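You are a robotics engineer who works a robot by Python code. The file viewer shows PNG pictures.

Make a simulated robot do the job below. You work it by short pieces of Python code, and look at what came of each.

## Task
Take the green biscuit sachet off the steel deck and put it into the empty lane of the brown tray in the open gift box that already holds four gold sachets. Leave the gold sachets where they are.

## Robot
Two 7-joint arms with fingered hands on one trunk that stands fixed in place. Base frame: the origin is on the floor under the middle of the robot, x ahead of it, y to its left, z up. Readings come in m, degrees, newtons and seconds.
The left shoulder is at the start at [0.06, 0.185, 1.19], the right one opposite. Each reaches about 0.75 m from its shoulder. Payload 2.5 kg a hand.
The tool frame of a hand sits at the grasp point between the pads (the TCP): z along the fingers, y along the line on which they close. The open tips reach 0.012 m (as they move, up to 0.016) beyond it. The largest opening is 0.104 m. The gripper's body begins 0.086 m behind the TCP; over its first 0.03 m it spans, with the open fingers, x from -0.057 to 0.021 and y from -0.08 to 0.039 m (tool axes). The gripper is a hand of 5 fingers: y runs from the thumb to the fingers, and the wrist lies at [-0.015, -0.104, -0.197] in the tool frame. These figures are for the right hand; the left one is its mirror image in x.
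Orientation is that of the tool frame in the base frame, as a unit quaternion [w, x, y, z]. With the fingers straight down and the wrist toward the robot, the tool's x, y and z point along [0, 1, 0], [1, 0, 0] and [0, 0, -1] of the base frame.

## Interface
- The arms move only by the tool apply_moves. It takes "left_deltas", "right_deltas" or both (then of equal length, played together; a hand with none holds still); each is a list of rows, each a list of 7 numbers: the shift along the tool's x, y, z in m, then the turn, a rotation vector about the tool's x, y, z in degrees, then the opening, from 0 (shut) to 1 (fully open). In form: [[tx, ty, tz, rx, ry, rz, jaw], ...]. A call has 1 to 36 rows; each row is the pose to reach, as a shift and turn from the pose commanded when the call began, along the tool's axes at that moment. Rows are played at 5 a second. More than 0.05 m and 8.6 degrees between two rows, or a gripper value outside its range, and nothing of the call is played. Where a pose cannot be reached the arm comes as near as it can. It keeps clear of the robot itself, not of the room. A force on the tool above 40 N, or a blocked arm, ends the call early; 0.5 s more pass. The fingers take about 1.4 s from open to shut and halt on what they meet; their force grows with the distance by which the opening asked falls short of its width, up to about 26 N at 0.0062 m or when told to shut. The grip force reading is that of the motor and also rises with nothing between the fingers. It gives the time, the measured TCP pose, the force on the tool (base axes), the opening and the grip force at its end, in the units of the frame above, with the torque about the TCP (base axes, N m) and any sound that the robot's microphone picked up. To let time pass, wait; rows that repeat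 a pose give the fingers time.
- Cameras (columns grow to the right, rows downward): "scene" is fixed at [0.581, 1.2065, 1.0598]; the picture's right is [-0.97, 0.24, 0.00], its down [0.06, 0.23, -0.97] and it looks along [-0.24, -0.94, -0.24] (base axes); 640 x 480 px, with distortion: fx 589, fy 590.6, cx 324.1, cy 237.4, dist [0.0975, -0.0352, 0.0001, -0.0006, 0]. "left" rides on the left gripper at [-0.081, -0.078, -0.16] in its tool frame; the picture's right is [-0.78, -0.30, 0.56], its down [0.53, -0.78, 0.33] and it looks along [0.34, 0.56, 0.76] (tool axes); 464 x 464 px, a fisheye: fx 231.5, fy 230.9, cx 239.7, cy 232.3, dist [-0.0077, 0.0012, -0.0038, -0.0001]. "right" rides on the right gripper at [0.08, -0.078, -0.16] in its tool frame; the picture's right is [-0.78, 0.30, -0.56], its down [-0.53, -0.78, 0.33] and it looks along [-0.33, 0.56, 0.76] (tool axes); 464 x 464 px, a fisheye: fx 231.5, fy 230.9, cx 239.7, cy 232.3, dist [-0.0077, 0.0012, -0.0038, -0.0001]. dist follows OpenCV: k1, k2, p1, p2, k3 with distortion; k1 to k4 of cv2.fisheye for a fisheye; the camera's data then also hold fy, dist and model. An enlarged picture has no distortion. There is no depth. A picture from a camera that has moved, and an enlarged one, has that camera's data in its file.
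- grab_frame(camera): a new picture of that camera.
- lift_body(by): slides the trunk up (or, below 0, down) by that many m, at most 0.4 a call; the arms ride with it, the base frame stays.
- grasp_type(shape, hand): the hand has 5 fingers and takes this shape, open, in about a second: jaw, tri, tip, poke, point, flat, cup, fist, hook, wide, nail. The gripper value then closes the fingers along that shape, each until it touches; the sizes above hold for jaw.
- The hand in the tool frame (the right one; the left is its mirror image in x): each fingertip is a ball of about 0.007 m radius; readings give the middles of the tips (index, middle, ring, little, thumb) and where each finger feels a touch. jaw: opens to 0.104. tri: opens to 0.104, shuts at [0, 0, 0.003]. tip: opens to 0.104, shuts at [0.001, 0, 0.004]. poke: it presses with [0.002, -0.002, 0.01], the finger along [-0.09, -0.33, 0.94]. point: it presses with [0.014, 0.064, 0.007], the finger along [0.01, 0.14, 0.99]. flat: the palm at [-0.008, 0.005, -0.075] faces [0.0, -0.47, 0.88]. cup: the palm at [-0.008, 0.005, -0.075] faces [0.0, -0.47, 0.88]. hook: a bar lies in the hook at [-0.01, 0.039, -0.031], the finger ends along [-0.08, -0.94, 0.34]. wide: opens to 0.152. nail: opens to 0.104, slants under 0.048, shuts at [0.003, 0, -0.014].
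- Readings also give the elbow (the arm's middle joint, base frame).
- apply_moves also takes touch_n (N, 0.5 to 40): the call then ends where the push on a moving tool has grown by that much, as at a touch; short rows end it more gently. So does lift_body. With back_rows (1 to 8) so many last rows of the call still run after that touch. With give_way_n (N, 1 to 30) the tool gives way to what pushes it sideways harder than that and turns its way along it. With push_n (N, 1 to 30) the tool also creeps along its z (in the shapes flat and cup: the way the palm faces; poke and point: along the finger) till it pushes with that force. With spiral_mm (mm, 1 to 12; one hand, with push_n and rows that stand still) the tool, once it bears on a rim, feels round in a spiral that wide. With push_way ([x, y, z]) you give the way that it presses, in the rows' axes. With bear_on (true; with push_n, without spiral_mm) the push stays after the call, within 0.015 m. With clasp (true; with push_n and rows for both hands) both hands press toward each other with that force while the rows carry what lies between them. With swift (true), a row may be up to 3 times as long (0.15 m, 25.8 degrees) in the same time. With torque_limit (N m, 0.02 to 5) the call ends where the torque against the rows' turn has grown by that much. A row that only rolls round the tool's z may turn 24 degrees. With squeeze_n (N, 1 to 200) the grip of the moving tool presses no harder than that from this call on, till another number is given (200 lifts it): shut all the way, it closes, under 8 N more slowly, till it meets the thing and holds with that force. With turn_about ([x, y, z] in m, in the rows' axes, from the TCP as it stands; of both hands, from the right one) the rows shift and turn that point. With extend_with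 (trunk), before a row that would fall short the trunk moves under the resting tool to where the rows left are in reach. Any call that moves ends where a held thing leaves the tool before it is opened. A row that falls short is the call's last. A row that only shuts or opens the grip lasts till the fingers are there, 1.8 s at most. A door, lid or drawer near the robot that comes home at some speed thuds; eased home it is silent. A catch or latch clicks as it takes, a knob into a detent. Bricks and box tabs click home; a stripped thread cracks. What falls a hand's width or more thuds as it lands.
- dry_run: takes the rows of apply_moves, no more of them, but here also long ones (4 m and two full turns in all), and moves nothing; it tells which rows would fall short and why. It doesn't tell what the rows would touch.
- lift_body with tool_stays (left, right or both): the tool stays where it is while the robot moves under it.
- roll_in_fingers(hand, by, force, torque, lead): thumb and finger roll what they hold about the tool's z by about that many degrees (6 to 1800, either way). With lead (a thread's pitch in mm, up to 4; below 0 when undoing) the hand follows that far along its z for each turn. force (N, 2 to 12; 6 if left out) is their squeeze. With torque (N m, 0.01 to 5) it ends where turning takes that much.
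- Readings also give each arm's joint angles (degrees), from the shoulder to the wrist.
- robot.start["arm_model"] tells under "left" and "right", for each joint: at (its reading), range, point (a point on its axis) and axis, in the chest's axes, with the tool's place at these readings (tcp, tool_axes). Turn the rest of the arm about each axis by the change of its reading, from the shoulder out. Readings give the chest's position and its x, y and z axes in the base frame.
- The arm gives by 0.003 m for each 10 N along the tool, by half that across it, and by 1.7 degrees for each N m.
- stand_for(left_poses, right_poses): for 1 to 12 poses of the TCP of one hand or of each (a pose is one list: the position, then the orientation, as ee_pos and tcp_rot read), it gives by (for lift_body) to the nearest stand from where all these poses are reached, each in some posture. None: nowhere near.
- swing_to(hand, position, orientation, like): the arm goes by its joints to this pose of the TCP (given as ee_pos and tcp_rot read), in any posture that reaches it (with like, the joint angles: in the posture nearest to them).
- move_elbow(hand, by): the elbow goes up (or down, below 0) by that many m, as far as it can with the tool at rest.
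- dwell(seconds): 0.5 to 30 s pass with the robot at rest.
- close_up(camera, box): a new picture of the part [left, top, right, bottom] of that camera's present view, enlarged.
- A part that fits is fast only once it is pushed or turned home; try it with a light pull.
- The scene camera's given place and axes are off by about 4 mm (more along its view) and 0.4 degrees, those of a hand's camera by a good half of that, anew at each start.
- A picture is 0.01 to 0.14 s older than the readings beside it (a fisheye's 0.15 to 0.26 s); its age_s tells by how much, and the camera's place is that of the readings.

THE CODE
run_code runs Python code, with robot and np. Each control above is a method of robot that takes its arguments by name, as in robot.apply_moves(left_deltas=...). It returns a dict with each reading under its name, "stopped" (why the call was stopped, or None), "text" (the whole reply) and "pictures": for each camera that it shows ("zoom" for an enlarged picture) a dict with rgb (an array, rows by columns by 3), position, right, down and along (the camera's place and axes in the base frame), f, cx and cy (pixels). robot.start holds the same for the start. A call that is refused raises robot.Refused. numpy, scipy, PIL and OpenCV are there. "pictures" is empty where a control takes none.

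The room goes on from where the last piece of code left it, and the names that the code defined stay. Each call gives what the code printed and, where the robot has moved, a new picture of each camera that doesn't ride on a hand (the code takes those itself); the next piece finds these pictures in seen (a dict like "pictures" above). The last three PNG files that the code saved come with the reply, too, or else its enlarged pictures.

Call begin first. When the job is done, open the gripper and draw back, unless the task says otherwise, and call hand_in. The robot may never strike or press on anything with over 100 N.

Request:
begin()

```text
The code runs in /workdir/runs/start0.
t: 0.0
left_ee_pos: [0.3016, 0.3737, 1.0359]
left_tcp_rot: [-0.001, 0.708, 0.707, -0.002]
left_wrist_force: [-0.3, -0.4, -0.2]
left_moment: [-0.01, 0.01, -0.03]
left_finger_gap: 0.1036
left_grip_force: 0.0
left_shape: jaw
left_fingertips: [[-0.0056, 0.0577, 0.0031], [0.0107, 0.0585, 0.0039], [0.0274, 0.0607, 0.0002], [0.0431, 0.0576, -0.0187], [-0.0002, -0.0594, 0.0018]]
left_joint angles: [-12.3, 50.9, 56.1, 132.9, 71.6, -106.1, 8.6]
left_elbow: [0.034, 0.4047, 1.0345]
right_ee_pos: [0.3816, 0.0053, 0.9309]
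right_tcp_rot: [0.0, 0.707, 0.707, -0.002]
right_wrist_force: [0.3, 0.9, -0.3]
right_moment: [-0.01, 0.0, 0.0]
right_finger_gap: 0.1037
right_grip_force: 0.0
right_shape: jaw
right_fingertips: [[0.0057, 0.0575, 0.0032], [-0.011, 0.0585, 0.0043], [-0.0283, 0.0591, -0.0001], [-0.0425, 0.0572, -0.019], [-0.0006, -0.0599, 0.0024]]
right_joint angles: [24.6, 0.2, -45.6, 123.8, -9.6, -114.5, 40.9]
right_elbow: [0.1844, -0.1692, 0.9503]
trunk travel left (down, up): [-0.745, 0.105]
chest position: [0.0027, 0.0016, 1.1892]
chest axes: [[1.0, 0.0004, -0.0022], [-0.0004, 1.0, -0.002], [0.0022, 0.002, 1.0]]
at 0 s; pictures: scene
```

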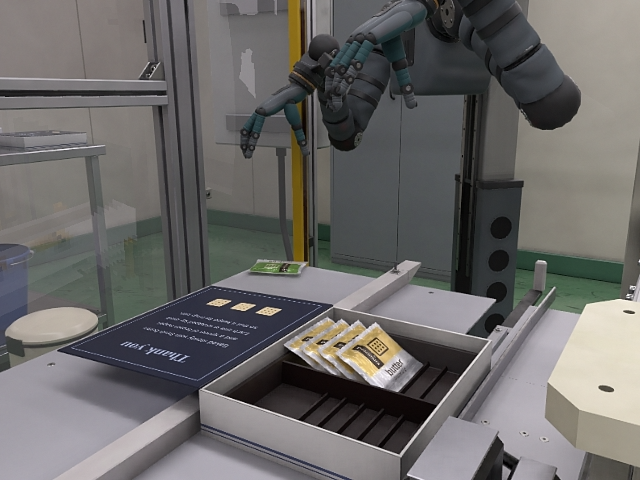

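```python
from PIL import Image
import json
def save(p,name,scale=1):
    im=Image.fromarray(np.asarray(p['rgb']).astype('uint8'))
    if scale!=1: im=im.resize((int(im.width*scale),int(im.height*scale)),Image.LANCZOS)
    im.save(name)
def info(p): print({k:(np.round(v,4).tolist() if k!='model' else v) for k,v in p.items() if k!='rgb' and not isinstance(v,str)})
print(robot.start.keys())
print(robot.start['arm_model'])
for c in ['left','right']:
    r=robot.grab_frame(camera=c)
    p=r['pictures'][c]; info(p); save(p,c+'.png',2)
r=robot.close_up(camera='scene',box=[180,240,520,480]); p=r['pictures']['zoom']; info(p); save(p,'z.png')
```

```text
dict_keys(['stopped', 'text', 't', 'left_ee_pos', 'left_tcp_rot', 'left_wrist_force', 'left_moment', 'left_finger_gap', 'left_grip_force', 'left_shape', 'left_fingertips', 'left_joint angles', 'left_elbow', 'right_ee_pos', 'right_tcp_rot', 'right_wrist_force', 'right_moment', 'right_finger_gap', 'right_grip_force', 'right_shape', 'right_fingertips', 'right_joint angles', 'right_elbow', 'trunk travel left (down, up)', 'chest position', 'chest axes', 'pictures', 'arm_model'])
{'left': {'at': [-12.29, 50.93, 56.15, 132.91, 71.58, -106.12, 8.65], 'range': [[-66.0, 170.0], [-23.0, 147.0], [-147.0, 147.0], [2.0, 144.0], [-164.0, 164.0], [-115.0, 115.0], [-172.0, 172.0]], 'point': [[0.0574, 0.1224, 0.0003], [0.0574, 0.1826, 0.0005], [0.0467, 0.2456, -0.0493], [0.0352, 0.403, -0.1552], [0.0905, 0.4096, -0.0924], [0.1926, 0.3841, 0.0455], [0.2259, 0.3843, 0.0017]], 'axis': [[0.0, -1.0, -0.002], [0.9776, 0.0004, -0.2107], [0.1328, -0.7776, 0.6146], [0.7207, -0.3499, -0.5984], [-0.5888, 0.1467, -0.7949], [-0.1195, -0.9884, -0.0939], [-0.6045, -0.0026, 0.7966]], 'slides': [False, False, False, False, False, False, False], 'tcp': [0.2977, 0.3698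, -0.1515], 'tool_axes': [[-0.0003, 1.0, 0.0031], [1.0, 0.0003, 0.0034], [0.0034, 0.0031, -1.0]]}, 'right': {'at': [24.57, 0.16, -45.57, 123.76, -9.58, -114.49, 40.89], 'range': [[-66.0, 170.0], [-23.0, 147.0], [-147.0, 147.0], [2.0, 144.0], [-164.0, 164.0], [-115.0, 115.0], [-172.0, 172.0]], 'point': [[0.0574, -0.1272, -0.0002], [0.0574, -0.1874, -0.0003], [0.0913, -0.1874, -0.0739], [0.183, -0.1734, -0.2397], [0.2212, -0.117, -0.1906], [0.2728, -0.014, -0.061], [0.306, -0.0139, -0.1048]], 'axis': [[0.0, -1.0, -0.002], [-0.9085, 0.0008, -0.4178], [0.4178, -0.001, -0.9085], [0.648, -0.7006, 0.2988], [0.2973, 0.5939, 0.7476], [0.5223, -0.7566, 0.3933], [0.6041, 0.0028, -0.7969]], 'slides': [False, False, False, False, False, False, False], 'tcp': [0.3778, 0.0016, -0.2579], 'tool_axes': [[-0.0008, 1.0, 0.0029], [1.0, 0.0008, 0.0029], [0.0029, 0.0029, -1.0]]}}
{'position': [0.2238, 0.293, 1.1958], 'right': [-0.2966, -0.7765, -0.5559], 'down': [-0.7777, 0.5343, -0.3313], 'along': [0.5542, 0.334, -0.7624], 'f': 231.5, 'cx': 239.7, 'cy': 232.3, 'fy': 230.9, 'dist': [-0.0077, 0.0012, -0.0038, -0.0001], 'age_s': 0.206}
{'position': [0.3027, 0.0859, 1.0894], 'right': [0.2981, -0.7753, 0.5568], 'down': [-0.7759, -0.5366, -0.3318], 'along': [0.5561, -0.3331, -0.7615], 'f': 231.5, 'cx': 239.7, 'cy': 232.3, 'fy': 230.9, 'dist': [-0.0077, 0.0012, -0.0038, -0.0001], 'age_s': 0.155}
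{'position': [0.581, 1.2065, 1.0598], 'right': [-0.9701, 0.2429, 0.0], 'down': [0.0586, 0.2339, -0.9705], 'along': [-0.2357, -0.9414, -0.2411], 'f': 1117.4, 'cx': 271.7, 'cy': 23.8, 'age_s': 0.078}
at 0 s; pictures: left.png, right.png, z.png
```

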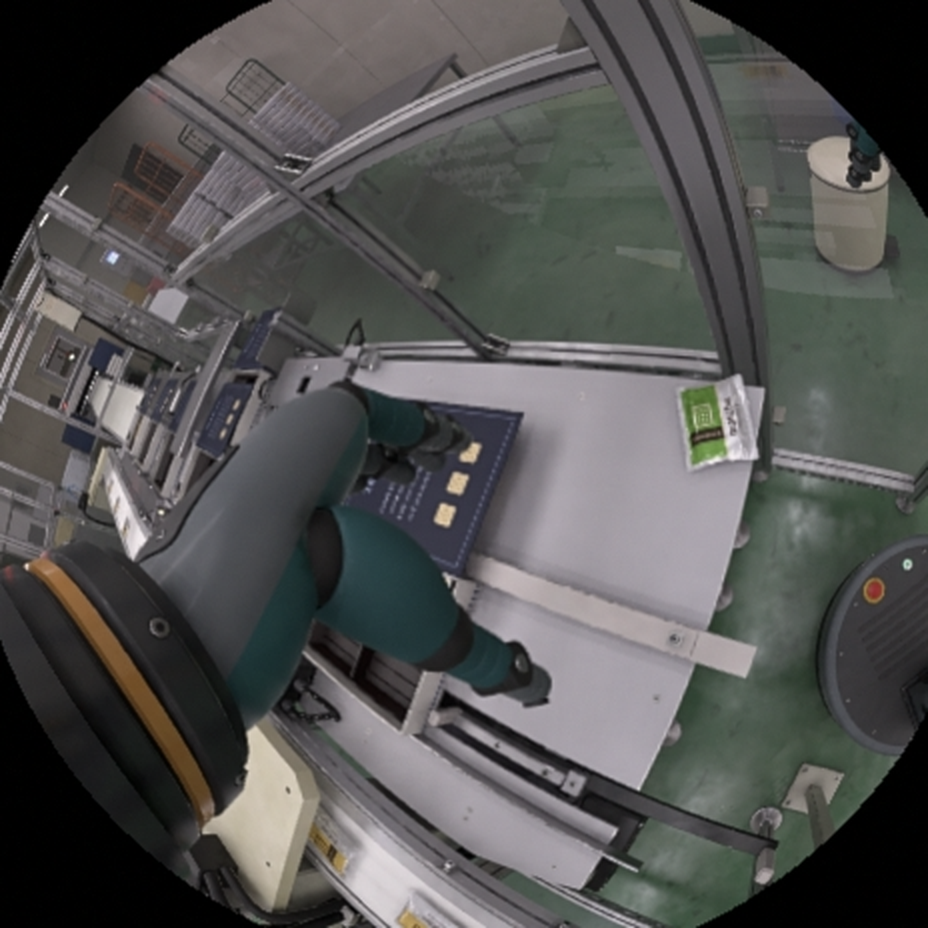

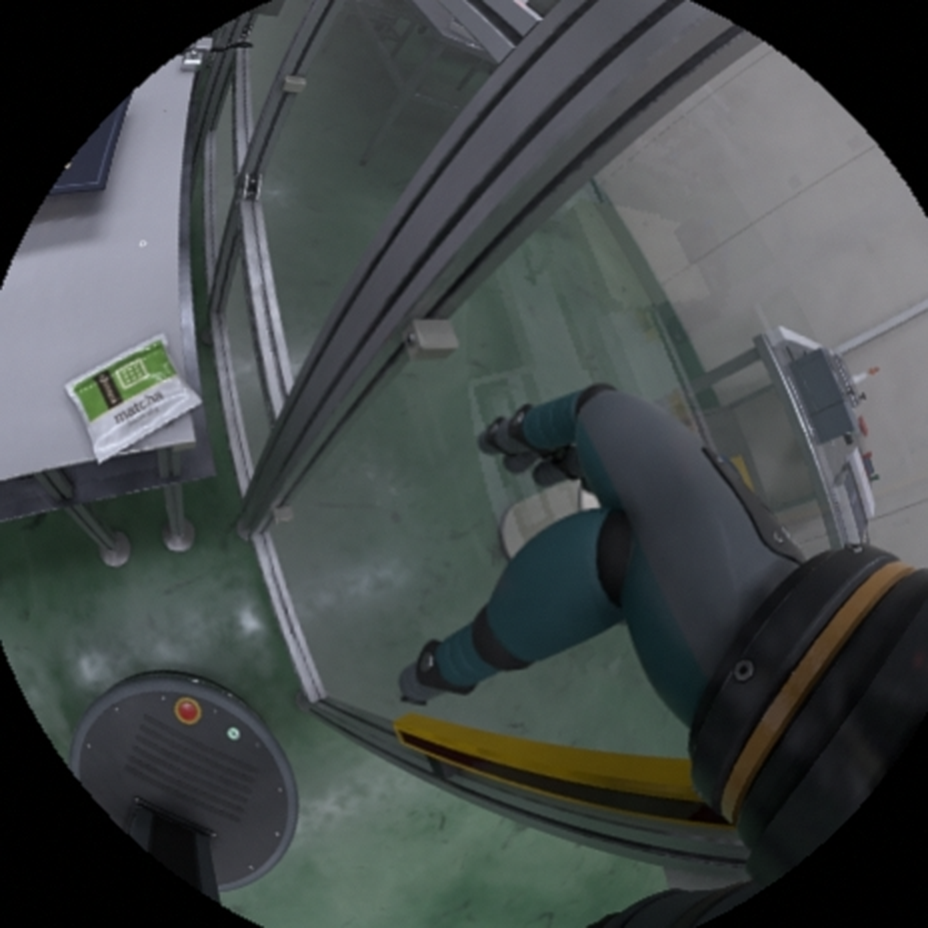

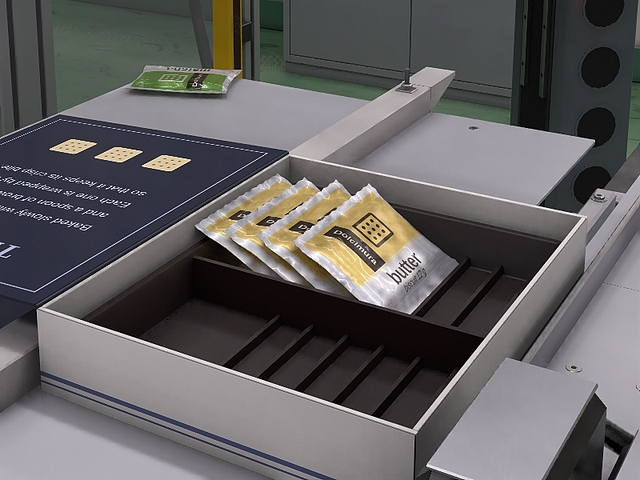

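```python
import cv2
from scipy.spatial.transform import Rotation as Rot
def Rc(p): return np.array([p['right'],p['down'],p['along']]).T
def ray(p,u,v):
    f=p['f']; fy=p.get('fy',f); d=p.get('dist',None)
    K=np.array([[f,0,p['cx']],[0,fy,p['cy']],[0,0,1.]])
    if d is None: x=np.array([(u-p['cx'])/f,(v-p['cy'])/fy,1])
    elif len(d)==4:
        a=np.array([(u-p['cx'])/f,(v-p['cy'])/fy]); td=np.linalg.norm(a); t=td
        for i in range(20): t=td/(1+d[0]*t**2+d[1]*t**4+d[2]*t**6+d[3]*t**8)
        x=np.r_[a/max(td,1e-9)*np.sin(t),np.cos(t)]
    else:
        a=cv2.undistortPoints(np.array([[[u,v]]],float),K,np.array(d))[0,0]; x=np.r_[a,1]
    x=Rc(p)@x
    return np.array(p['position']),x/np.linalg.norm(x)
def proj(p,P):
    x=Rc(p).T@(np.array(P)-np.array(p['position']))
    f=p['f']; fy=p.get('fy',f); d=p.get('dist',None)
    if d is None: a=x[:2]/x[2]
    elif len(d)==4:
        r=np.linalg.norm(x[:2]); t=np.arctan2(r,x[2]); a=x[:2]/max(r,1e-9)*t*(1+d[0]*t**2+d[1]*t**4+d[2]*t**6+d[3]*t**8)
    else:
        a=x[:2]/x[2]; r2=a@a; k=1+d[0]*r2+d[1]*r2*r2+d[4]*r2**3
        a=a*k+np.array([2*d[2]*a[0]*a[1]+d[3]*(r2+2*a[0]**2),d[2]*(r2+2*a[1]**2)+2*d[3]*a[0]*a[1]])
    return np.array([a[0]*f+p['cx'],a[1]*fy+p['cy']])
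def tri(*obs):
    A=np.zeros((3,3));b=np.zeros(3);rs=[ray(*o) for o in obs]
    for o,d in rs:
        M=np.eye(3)-np.outer(d,d);A+=M;b+=M@o
    P=np.linalg.solve(A,b)
    return np.round(P,4),[round(float(np.linalg.norm(np.cross(P-o,d))),4) for o,d in rs]
def onz(p,u,v,z):
    o,d=ray(p,u,v); return np.round(o+d*(z-o[2])/d[2],4)
def zoom(c,box,name):
    p=robot.close_up(camera=c,box=box)['pictures']['zoom']; save(p,name); return p
def grab(c,name=None,s=2):
    p=robot.grab_frame(camera=c)['pictures'][c]
    if name: save(p,name,s)
    return p
L0=grab('left');R0=grab('right');S0=grab('scene')
zs=zoom('scene',[225,235,335,305],'a.png'); info(zs)
zl=zoom('left',[315,165,405,255],'b.png'); info(zl)
zr=zoom('right',[20,150,120,250],'c.png'); info(zr)
```

```text
{'position': [0.581, 1.2065, 1.0598], 'right': [-0.9701, 0.2429, 0.0], 'down': [0.0586, 0.2339, -0.9705], 'along': [-0.2357, -0.9414, -0.2411], 'f': 3436.4, 'cx': 576.3, 'cy': 50.5, 'age_s': 0.078}
{'position': [0.2238, 0.293, 1.1958], 'right': [-0.2966, -0.7765, -0.5559], 'down': [-0.7777, 0.5343, -0.3313], 'along': [0.5542, 0.334, -0.7624], 'f': 816.8, 'cx': -276.9, 'cy': 333.8, 'age_s': 0.206}
{'position': [0.3027, 0.0859, 1.0894], 'right': [0.2981, -0.7753, 0.5568], 'down': [-0.7759, -0.5366, -0.3318], 'along': [0.5561, -0.3331, -0.7615], 'f': 478.0, 'cx': 737.0, 'cy': 342.7, 'age_s': 0.155}
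at 0 s; pictures: a.png, b.png, c.png
```

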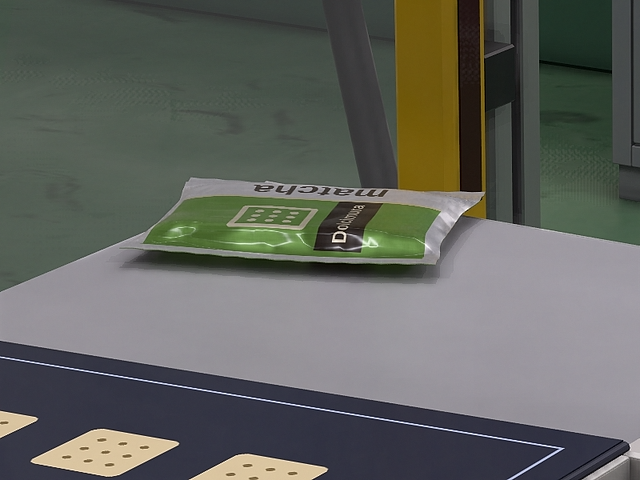

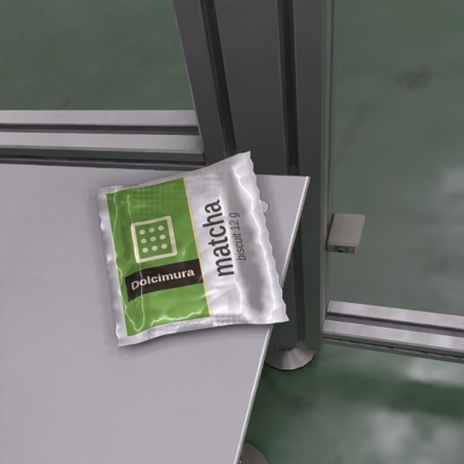

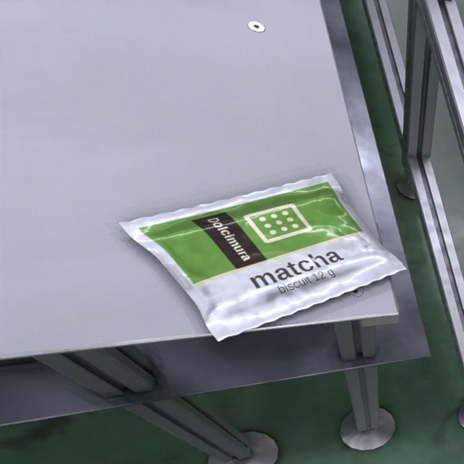

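```python
C={}
for n,(a,b,c) in dict(gi=((97,187),(330,174),(120,247)),wi=((250,151),(406,268),(190,178)),wd=((288,320),(218,341),(487,192)),gd=((118,346),(119,222),(436,263))).items():
    C[n]=tri((zl,*a),(zr,*b),(zs,*c)); print(n,C[n], tri((zl,*a),(zr,*b)))
print('icon',tri((zl,153,239),(zr,277,223),(zs,272,216)))
print('deck corner',tri((zl,309,177),(zr,398,314)))
zs2=zoom('scene',[270,300,440,420],'a.png')
zl2=zoom('left',[130,230,280,380],'b.png')
zs3=zoom('scene',[190,340,400,480],'c.png')
```

```text
gi (array([0.4757, 0.239 , 0.7602]), [0.002, 0.003, 0.0012]) (array([0.4757, 0.2393, 0.7589]), [0.0025, 0.0025])
wi (array([0.4461, 0.1731, 0.7607]), [0.0012, 0.002, 0.0012]) (array([0.4466, 0.1732, 0.7582]), [0.0014, 0.0014])
wd (array([0.3604, 0.2106, 0.7608]), [0.0021, 0.0019, 0.0007]) (array([0.3617, 0.211 , 0.7563]), [0.0016, 0.0016])
gd (array([0.3902, 0.2774, 0.7604]), [0.002, 0.002, 0.0007]) (array([0.3917, 0.2785, 0.7559]), [0.0015, 0.0015])
icon (array([0.4296, 0.2338, 0.7646]), [0.0018, 0.0028, 0.0015])
deck corner (array([0.4213, 0.1607, 0.7501]), [0.0017, 0.0017])
at 0 s; pictures: a.png, b.png, c.png
```

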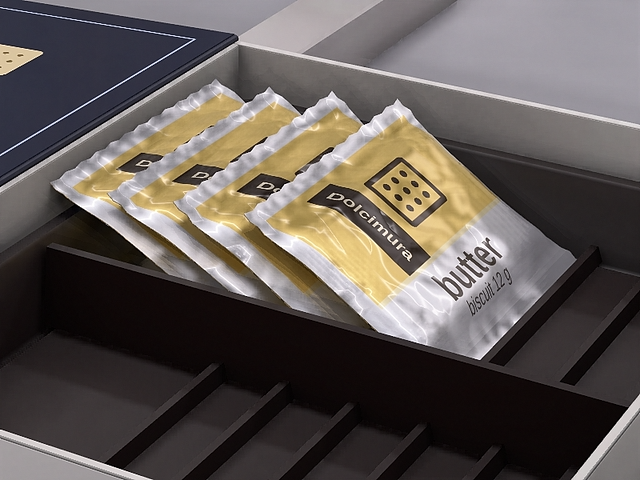

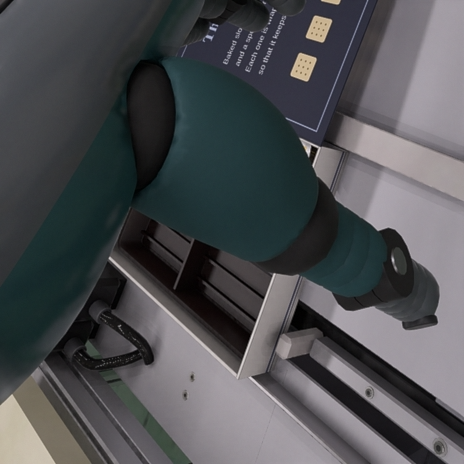

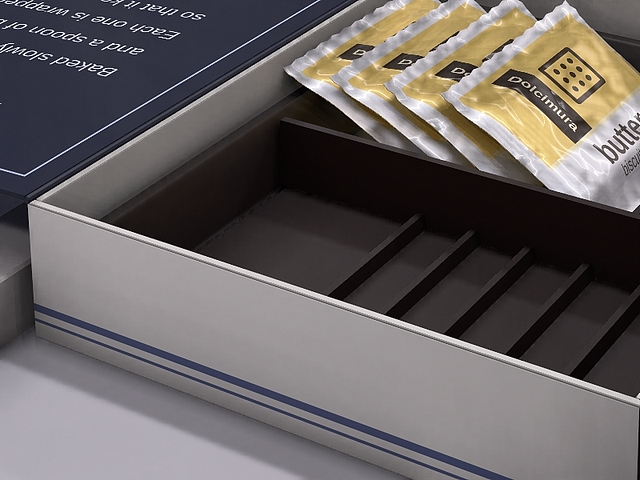

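```python
def ortho(p,z,xr,yr,res=0.001,name=None,grid=0.05):
    xs=np.arange(xr[1],xr[0],-res); ys=np.arange(yr[1],yr[0],-res)
    X,Y=np.meshgrid(xs,ys,indexing='ij'); P=np.stack([X,Y,np.full_like(X,z)],-1)
    x=(P-np.array(p['position']))@Rc(p)
    f=p['f']; fy=p.get('fy',f); d=p.get('dist',None)
    if d is not None and len(d)==4:
        r=np.hypot(x[...,0],x[...,1]); t=np.arctan2(r,x[...,2]); a=x[...,:2]/np.maximum(r,1e-9)[...,None]*(t*(1+d[0]*t**2+d[1]*t**4+d[2]*t**6+d[3]*t**8))[...,None]
    else:
        a=x[...,:2]/np.maximum(x[...,2:],1e-3)
        if d is not None:
            r2=(a**2).sum(-1); a=a*(1+d[0]*r2+d[1]*r2**2)[...,None]
    im=cv2.remap(np.asarray(p['rgb']).astype('uint8'),(a[...,0]*f+p['cx']).astype('float32'),(a[...,1]*fy+p['cy']).astype('float32'),cv2.INTER_CUBIC)
    im=np.ascontiguousarray(im); ov=im.copy()
    for gx in np.arange(np.ceil(xr[0]/grid)*grid,xr[1],grid):
        i=int(round((xr[1]-gx)/res)); cv2.line(ov,(0,i),(im.shape[1],i),(255,255,0),1); cv2.putText(im,'%.2f'%gx,(2,i-2),0,0.4,(255,60,60),1);cv2.putText(ov,'%.2f'%gx,(2,i-2),0,0.4,(255,60,60),1)
    for gy in np.arange(np.ceil(yr[0]/grid)*grid,yr[1],grid):
        j=int(round((yr[1]-gy)/res)); cv2.line(ov,(j,0),(j,im.shape[0]),(255,255,0),1); cv2.putText(im,'%.2f'%gy,(j+2,12),0,0.4,(255,60,60),1);cv2.putText(ov,'%.2f'%gy,(j+2,12),0,0.4,(255,60,60),1)
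    im=cv2.addWeighted(im,0.75,ov,0.25,0)
    if name: Image.fromarray(im).save(name)
    return im
print('box corner near robot', tri((S0,492,342),(zl2,237,375)))
print('box corner hinge', tri((S0,333,307),(zl2,322,146)))
for uv in [(200,392),(333,307),(492,342),(402,456)]: print(onz(S0,*uv,0.80))
ortho(L0,0.75,(0.05,0.85),(0.0,0.9),name='a.png');
ortho(S0,0.80,(0.05,0.85),(0.0,0.9),name='b.png');
print('post',tri((R0,215,169),(L0,378,100)))
```

```text
box corner near robot (array([0.2646, 0.6766, 0.7977]), [0.0015, 0.0015])
box corner hinge (array([0.4017, 0.535 , 0.7978]), [0.0003, 0.0003])
[0.5713 0.7151 0.8   ]
[0.403 0.541 0.8  ]
[0.2656 0.681  0.8   ]
[0.4322 0.8468 0.8   ]
post (array([0.5354, 0.0558, 0.8655]), [0.0033, 0.0033])
at 0 s; pictures: a.png, b.png
```

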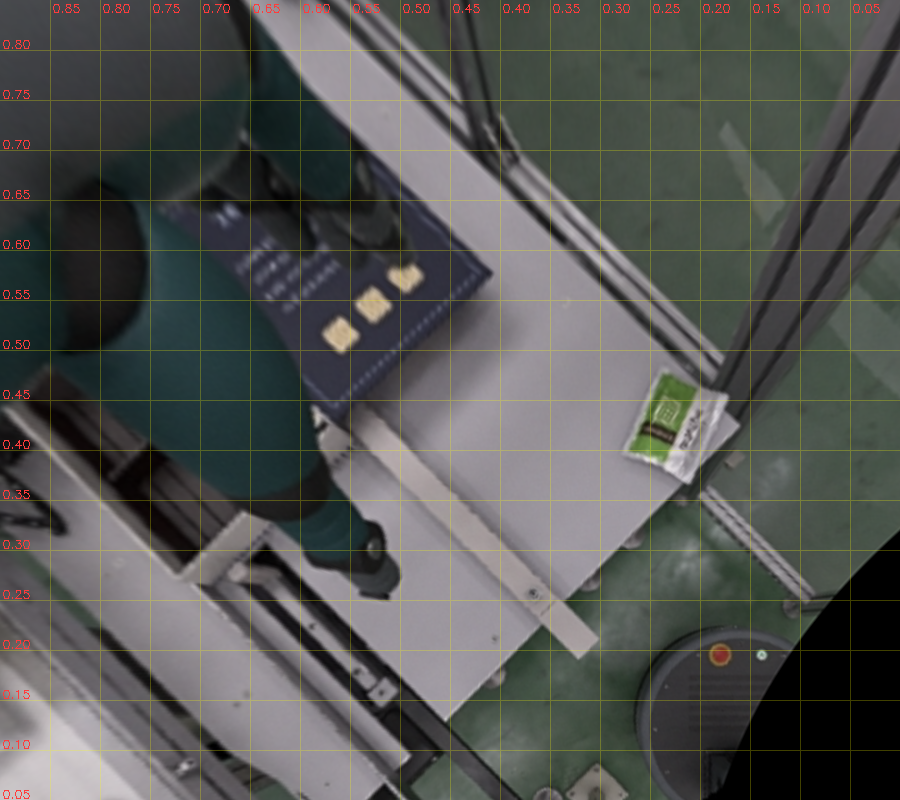

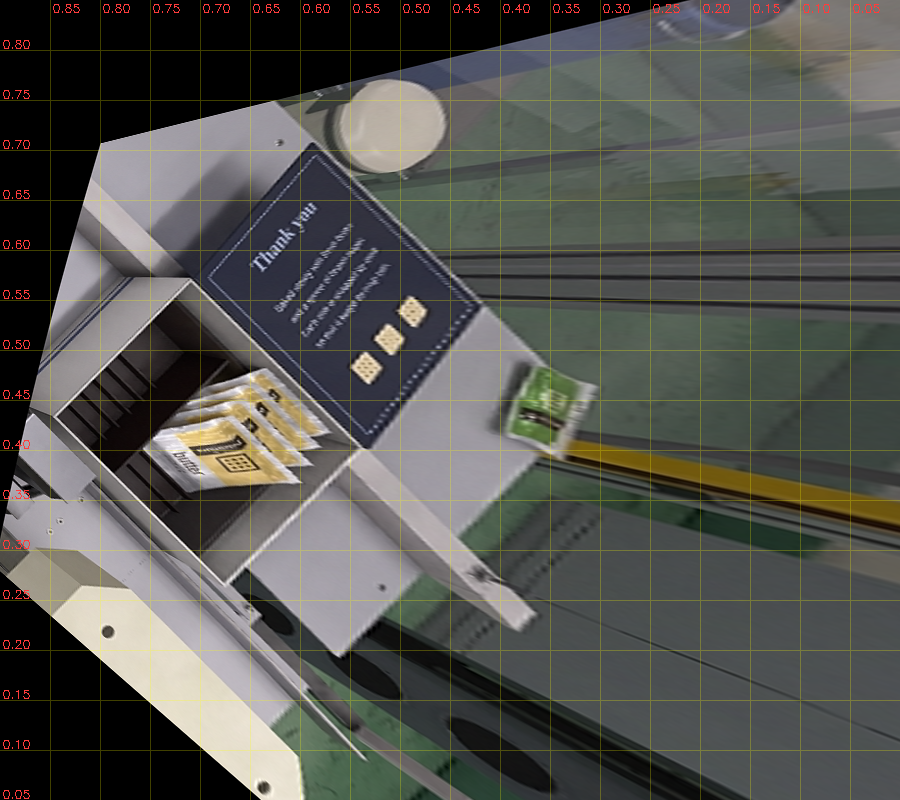

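```python
ortho(R0,0.02,(-0.4,1.2),(-0.8,0.8),res=0.002,name='a.png',grid=0.1);
ortho(L0,0.02,(-0.4,1.2),(-0.8,0.8),res=0.002,name='b.png',grid=0.1);
zs4=zoom('scene',[100,0,420,300],'c.png')
```

```text
at 0 s; pictures: a.png, b.png, c.png
```

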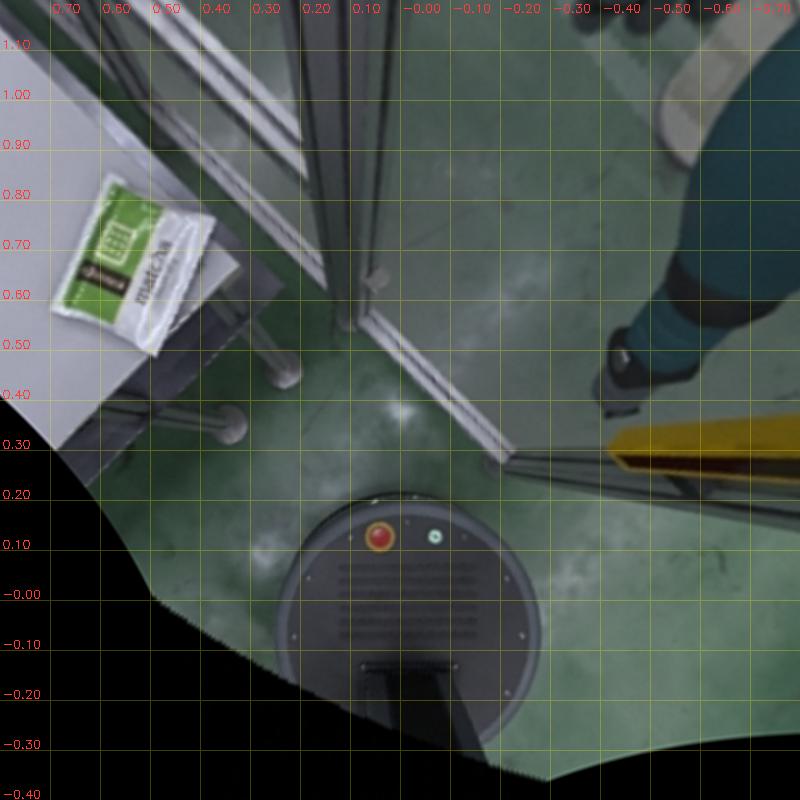

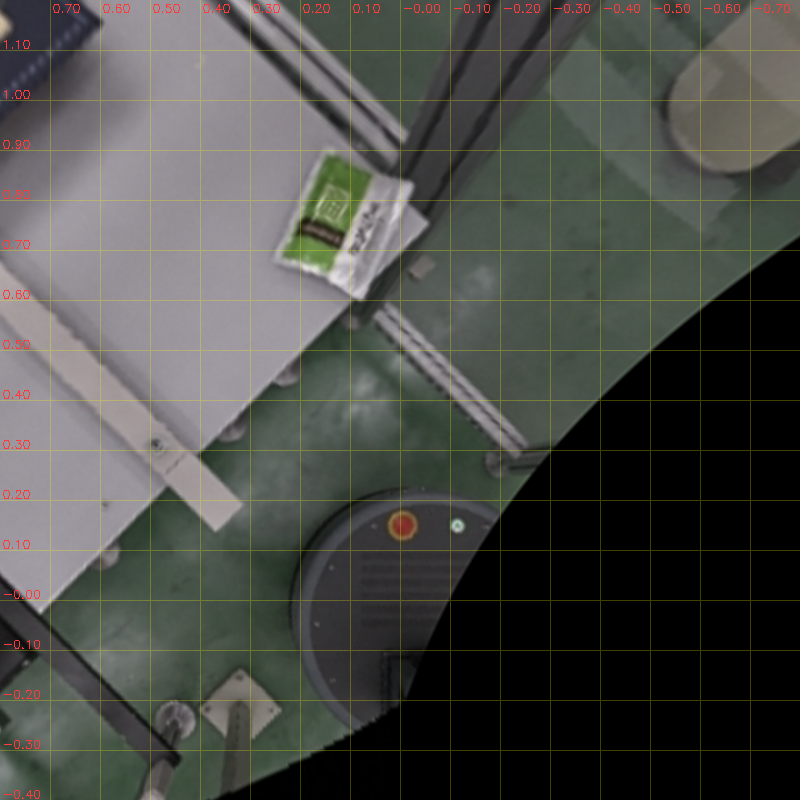

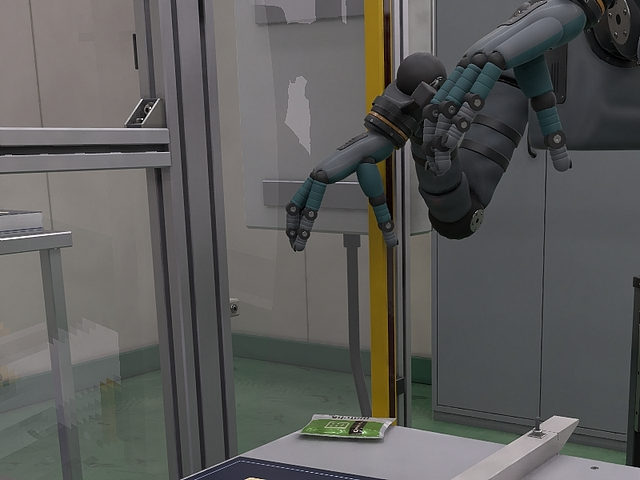

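```python
print(tri((S0,606,388),(L0,289/2,790/2)),tri((S0,628,311),(L0,268/2,863/2)))
print(tri((S0,606,388),(L0,268/2,863/2)),tri((S0,628,311),(L0,289/2,790/2)))
U=np.array([1,1,0])/2**.5; V=np.array([-1,1,0])/2**.5; Z=np.array([0,0,1.])
def uvz(P): P=np.array(P); return np.round([P@U,P@V,P[2]],4)
def xyz(u,v,z): return u*U+v*V+z*Z
def Rtool(yaw,tilt=0,side=0):
    a=np.radians(yaw); y=np.array([np.cos(a),np.sin(a),0]); z=np.array([0,0,-1.]); x=np.cross(y,z)
    R=np.array([x,y,z]).T
    # tilt>0: fingers point outward (toward +y); side>0: fingers point toward +x
    return R@Rot.from_rotvec([-np.radians(tilt),0,0]).as_matrix()@Rot.from_rotvec([0,np.radians(side),0]).as_matrix()
def quat(R): q=Rot.from_matrix(R).as_quat(); return [float(q[3]),*map(float,q[:3])]
def Rq(q): return Rot.from_quat([*q[1:],q[0]]).as_matrix()
def pose(P,R): return [*map(float,P),*quat(R)]
print(Rtool(0,20).round(2))
for v in (0.17,0.22):
  for yaw in (45,55,65):
    for tilt in (10,15,20,25,30,35):
        r=robot.stand_for(left_poses=[pose(xyz(0.84,v,0.78),Rtool(yaw,tilt))])
        print(v,yaw,tilt,r.get('by'))
print(r['text'])
for yaw in (66,-114):
    r=robot.stand_for(left_poses=[pose([0.418,0.225,0.76],Rtool(yaw,0))]); print(yaw,r['text'])
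```

```text
(array([0.2386, 0.8436, 0.8399]), [0.0228, 0.0228]) (array([0.1657, 0.7944, 0.9008]), [0.0468, 0.0468])
(array([0.1829, 0.8305, 0.8639]), [0.0756, 0.0756]) (array([0.2207, 0.8091, 0.8788]), [0.0007, 0.0007])
[[ 0.    0.94  0.34]
 [ 1.    0.    0.  ]
 [ 0.    0.34 -0.94]]
0.17 45 10 None
0.17 45 15 None
0.17 45 20 None
0.17 45 25 -0.3
0.17 45 30 -0.3
0.17 45 35 -0.3
0.17 55 10 None
0.17 55 15 None
0.17 55 20 None
0.17 55 25 -0.3
0.17 55 30 -0.3
0.17 55 35 -0.3
0.17 65 10 None
0.17 65 15 None
0.17 65 20 None
0.17 65 25 -0.3
0.17 65 30 -0.3
0.17 65 35 -0.3
0.22 45 10 None
0.22 45 15 None
0.22 45 20 None
0.22 45 25 None
0.22 45 30 -0.3
0.22 45 35 -0.3
0.22 55 10 None
0.22 55 15 None
0.22 55 20 None
0.22 55 25 None
0.22 55 30 -0.3
0.22 55 35 -0.3
0.22 65 10 None
0.22 65 15 None
0.22 65 20 None
0.22 65 25 None
0.22 65 30 -0.3
0.22 65 35 -0.3
by: -0.3
66 by: 0.0
-114 by: -0.2
at 0 s; pictures: scene
```

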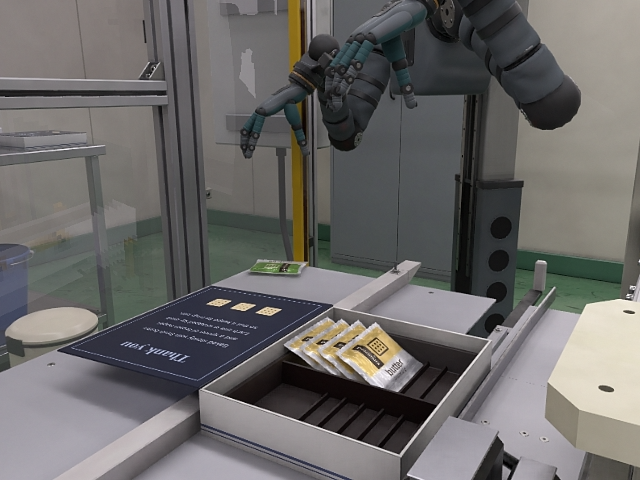

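```python
ST=dict(robot.start)
def upd(r):
    for k,v in r.items():
        if k not in('pictures','text'): ST[k]=v
    return r
CMD={}
def cur(h): return np.array(ST[h+'_ee_pos']),Rq(ST[h+'_tcp_rot'])
JAW={'left':1.0,'right':1.0}
def rows_to(h,wps,jaw=None,step=0.02,astep=5,P0R0=None):
    P0,R0_=P0R0 or cur(h); Pa,Ra=P0,R0_; rows=[]
    j=JAW[h] if jaw is None else jaw
    for P,R in wps:
        P=np.array(P,float); rv=Rot.from_matrix(Ra.T@R).as_rotvec()
        n=max(1,int(np.ceil(max(np.linalg.norm(P-Pa)/step,np.degrees(np.linalg.norm(rv))/astep))))
        for i in range(1,n+1):
            Pi=Pa+(P-Pa)*i/n; Ri=Ra@Rot.from_rotvec(rv*i/n).as_matrix()
            rows.append([*map(float,R0_.T@(Pi-P0)),*map(float,np.degrees(Rot.from_matrix(R0_.T@Ri).as_rotvec())),float(j)])
        Pa,Ra=P,R
    return rows
def show(h,r=None):
    print(h,'pos',ST[h+'_ee_pos'],'uvz',uvz(ST[h+'_ee_pos']),'rot',ST[h+'_tcp_rot'],'F',ST[h+'_wrist_force'],'gap',ST[h+'_finger_gap'],'grip',ST[h+'_grip_force'],'q',ST[h+'_joint angles'],'elbow',ST[h+'_elbow'],'stopped',ST.get('stopped'))
def go(h,wps,jaw=None,step=0.02,astep=5,dry=False,**kw):
    rows=rows_to(h,wps,jaw,step,astep)
    if dry: 
        r=robot.dry_run(**{h+'_deltas':rows}); print(len(rows),r['text']); return r
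    r=upd(robot.apply_moves(**{h+'_deltas':rows},**kw))
    if jaw is not None: JAW[h]=jaw
    show(h); return r
go('left',[([0.36,0.60,1.03],Rtool(50,10))],dry=True)
```

```text
12 every row is in reach
left fingertips at the last pose, as now bent (base frame): [[0.401, 0.64, 1.039], [0.388, 0.651, 1.038], [0.375, 0.662, 1.042], [0.36, 0.667, 1.06], [0.322, 0.555, 1.019]]
at 0 s; pictures: scene
```

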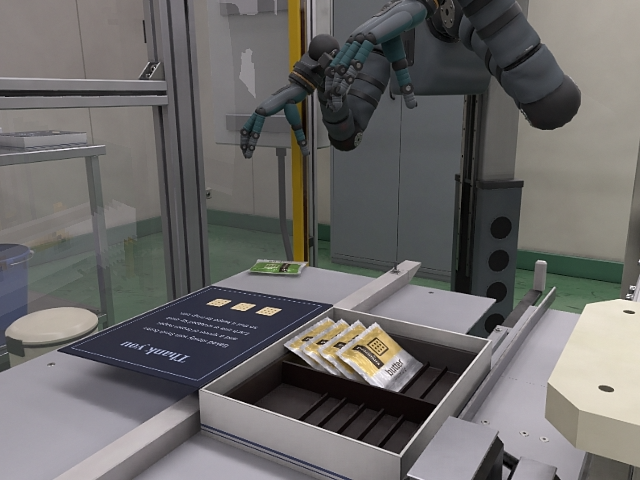

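```python
go('left',[([0.39,0.66,1.03],Rtool(45,20))])
robot.dwell(seconds=0.5)
L1=grab('left','a.png'); info(L1)
c=proj(L1,xyz(0.785,0.195,0.78)); print(c)
zl3=zoom('left',[int(c[0]-85),int(c[1]-85),int(c[0]+85),int(c[1]+85)],'b.png')
```

```text
left pos [0.389, 0.6617, 1.0317] uvz [0.743  0.1928 1.0317] rot [0.067, 0.376, 0.91, 0.162] F [0.1, -0.8, -0.5] gap 0.1036 grip 0.0 q [-0.9, 59.0, 42.7, 84.0, 34.7, -65.0, 13.8] elbow [0.0702, 0.4245, 1.0642] stopped None
{'position': [0.3577, 0.5125, 1.153], 'right': [0.4899, -0.6075, -0.6252], 'down': [-0.8129, -0.0592, -0.5795], 'along': [0.315, 0.7921, -0.5229], 'f': 231.5, 'cx': 239.7, 'cy': 232.3, 'fy': 230.9, 'dist': [-0.0077, 0.0012, -0.0038, -0.0001], 'age_s': 0.235}
[328.36603497 323.28148648]
at 4 s; pictures: scene, a.png, b.png
```

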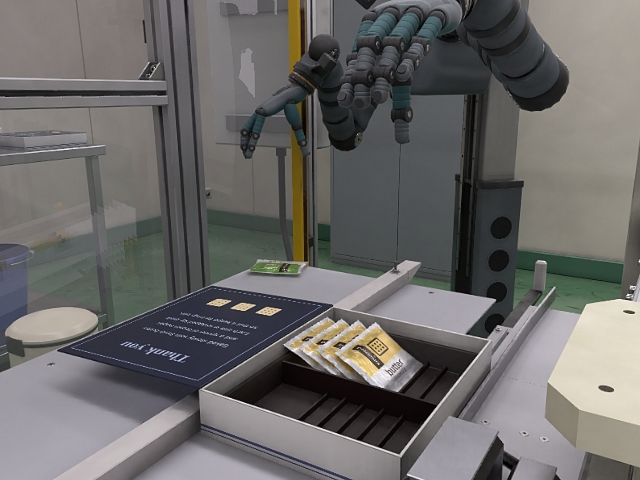

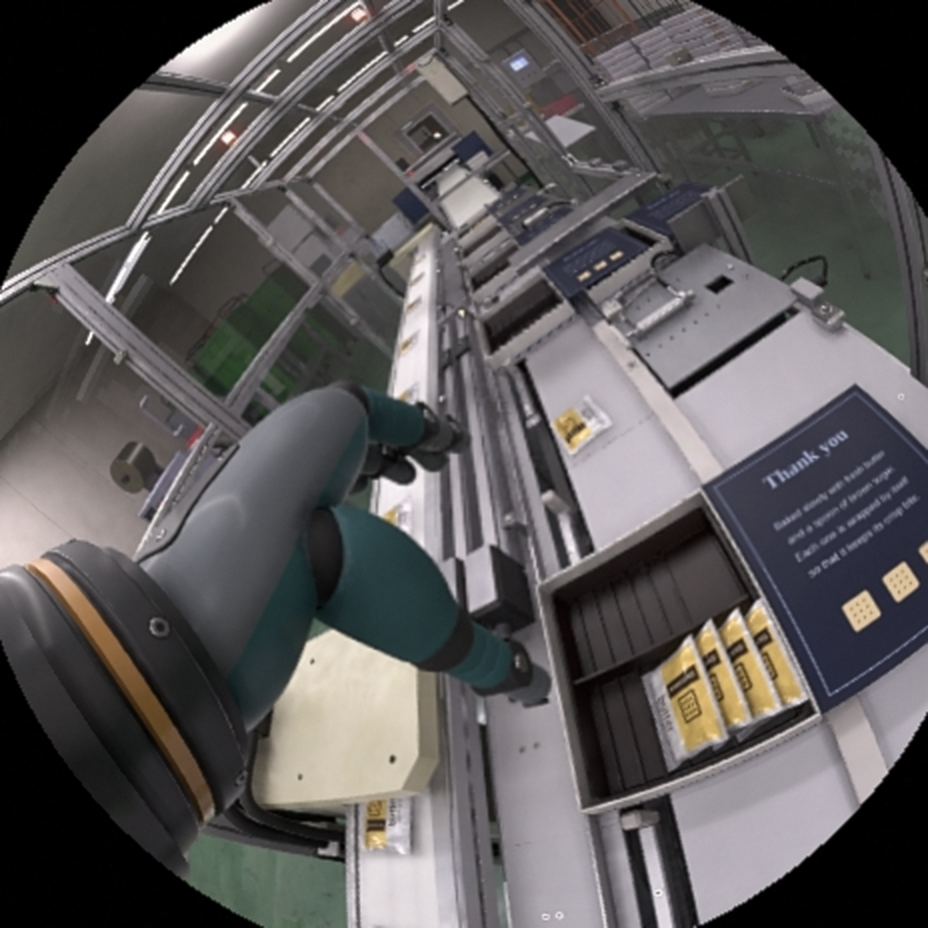

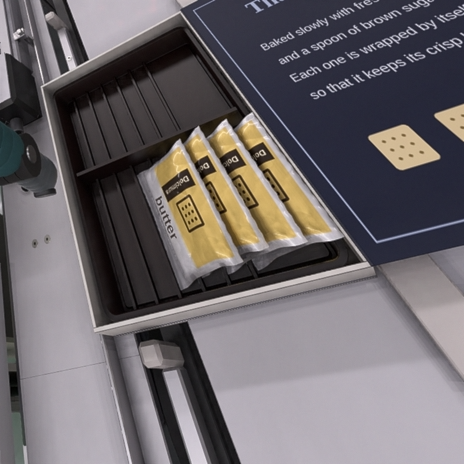

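```python
def gam(p,name,g=0.55,s=2):
    im=(np.asarray(p['rgb'])/255.)**g*255
    im=Image.fromarray(im.astype('uint8')); im=im.resize((int(im.width*s),int(im.height*s)),Image.LANCZOS); im.save(name)
zl4=robot.close_up(camera='left',box=[262,238,392,368])['pictures']['zoom']; gam(zl4,'a.png')
zs5=robot.close_up(camera='scene',box=[190,300,500,480])['pictures']['zoom']; gam(zs5,'b.png',s=1.5); print(zs5['rgb'].shape)
```

```text
(480, 640, 3)
at 4 s; pictures: a.png, b.png
```

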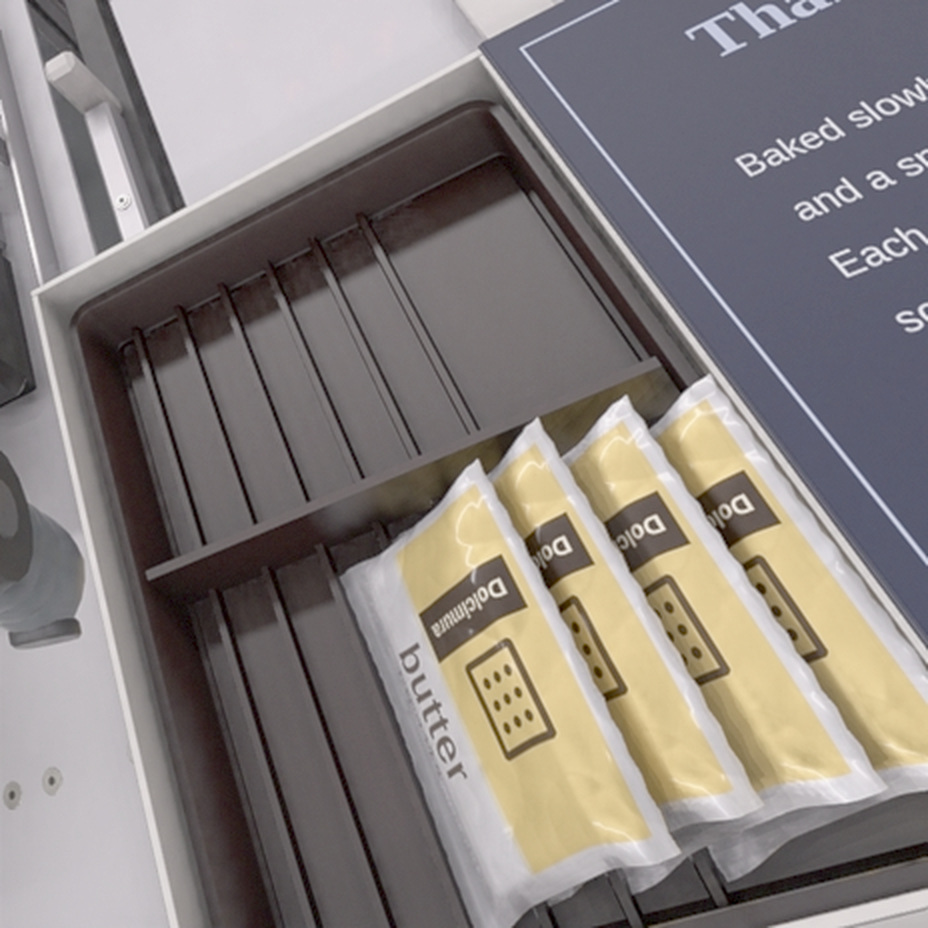

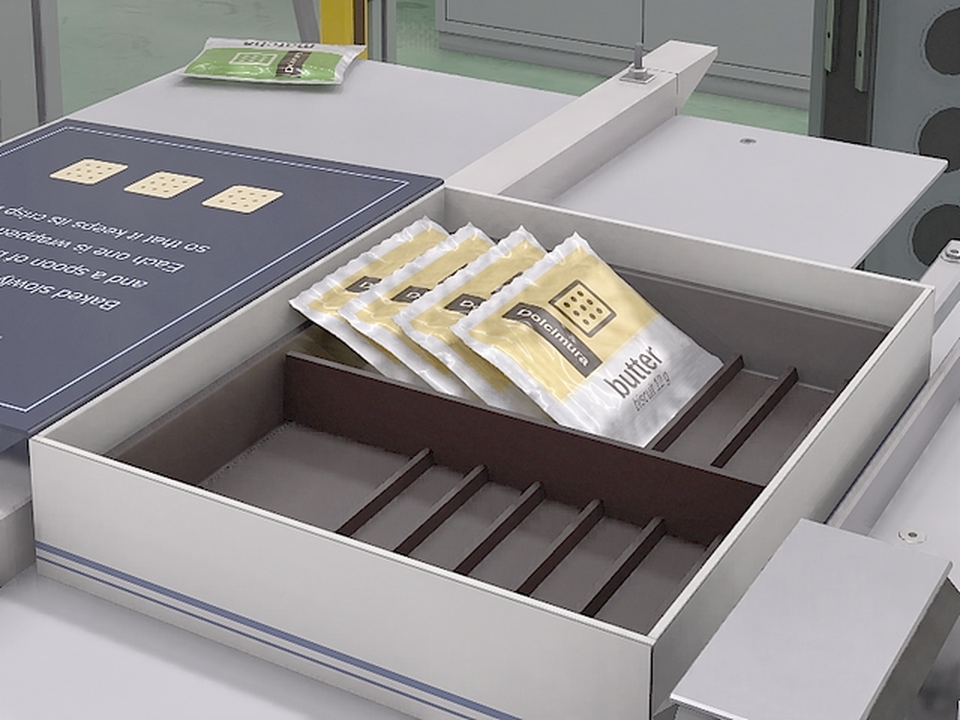

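```python
def T(n,a,b):
    P,e=tri((zl4,a[0]/2,a[1]/2),(zs5,b[0]/1.5,b[1]/1.5)); print(n,P,uvz(P),e); return P
T('D far-lid',(482,53),(30,438)); T('C far-left',(33,292),(653,642)); T('div lid end',(655,360),(288,355))
T('g4 top far',(477,459),(451,328));T('g3',(537,417),(396,318));T('g2',(627,395),(339,309));T('g1',(710,376),(289,301))
T('g4 top near',(680,855),(577,233))
for n,a,b in [('A',(375,272),(444,186)),('B',(96,331),(934,287))]:
    P,e=tri((zl3,*a),(zs5,b[0]/1.5,b[1]/1.5)); print(n,uvz(P),e)
for z in (0.752,0.756,0.76,0.764):
    print(z,'floor corner scene',uvz(onz(zs5,285/1.5,420/1.5,z)),'rib1 top scene',uvz(onz(zs5,427/1.5,451/1.5,z)),'rib1 top left',uvz(onz(zl4,362/2,214/2,z)), 'floor far', uvz(onz(zl4,505/2,155/2,z)), uvz(onz(zl4,120/2,347/2,z)))
for a in [(362,214),(315,238),(272,261),(224,284),(180,306),(136,327)]: print(uvz(onz(zl4,a[0]/2,a[1]/2,0.76)))
for z in (0.775,0.78): print('div left end',uvz(onz(zl4,148/2,575/2,z)),'tray rim',uvz(onz(zl4,490/2,103/2,z)),uvz(onz(zl4,76/2,318/2,z)))
```

```text
D far-lid [0.5707 0.7028 0.7954] [0.9005 0.0934 0.7954] [0.0011, 0.0011]
C far-left [0.4312 0.8418 0.7961] [0.9001 0.2903 0.7961] [0.0004, 0.0004]
div lid end [0.4822 0.6315 0.7786] [0.7875 0.1056 0.7786] [0.0002, 0.0002]
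g4 top far [0.4325 0.6606 0.7962] [0.7729 0.1613 0.7962] [0.0003, 0.0003]
g3 [0.4492 0.6492 0.7967] [0.7767 0.1414 0.7967] [0.0009, 0.0009]
g2 [0.4646 0.6308 0.7935] [0.7746 0.1175 0.7935] [0.0005, 0.0005]
g1 [0.4783 0.6144 0.7907] [0.7727 0.0962 0.7907] [0.0004, 0.0004]
g4 top near [0.3656 0.5942 0.7972] [0.6787 0.1616 0.7972] [0.0003, 0.0003]
A [0.6592 0.0938 0.7965] [0.0006, 0.0006]
B [0.6615 0.29   0.7974] [0.0016, 0.0016]
0.752 floor corner scene [0.7851 0.1019 0.752 ] rib1 top scene [0.7784 0.1557 0.752 ] rib1 top left [0.8931 0.1633 0.752 ] floor far [0.888  0.1073 0.752 ] [0.8888 0.2775 0.752 ]
0.756 floor corner scene [0.7913 0.1064 0.756 ] rib1 top scene [0.7847 0.1594 0.756 ] rib1 top left [0.8904 0.1628 0.756 ] floor far [0.8853 0.1073 0.756 ] [0.8859 0.2758 0.756 ]
0.76 floor corner scene [0.7975 0.1108 0.76  ] rib1 top scene [0.791  0.1631 0.76  ] rib1 top left [0.8876 0.1623 0.76  ] floor far [0.8826 0.1073 0.76  ] [0.8832 0.2741 0.76  ]
0.764 floor corner scene [0.8038 0.1152 0.764 ] rib1 top scene [0.7973 0.1669 0.764 ] rib1 top left [0.8848 0.1617 0.764 ] floor far [0.8799 0.1074 0.764 ] [0.8805 0.2725 0.764 ]
[0.8876 0.1623 0.76  ]
[0.8876 0.1824 0.76  ]
[0.8871 0.2016 0.76  ]
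[0.8876 0.2231 0.76  ]
[0.8878 0.2437 0.76  ]
[0.8883 0.2648 0.76  ]
div left end [0.7883 0.2807 0.775 ] tray rim [0.8944 0.1015 0.775 ] [0.8948 0.2835 0.775 ]
div left end [0.786  0.2785 0.78  ] tray rim [0.8907 0.1015 0.78  ] [0.8911 0.2813 0.78  ]
at 4 s; pictures: none, as the robot has not moved
```

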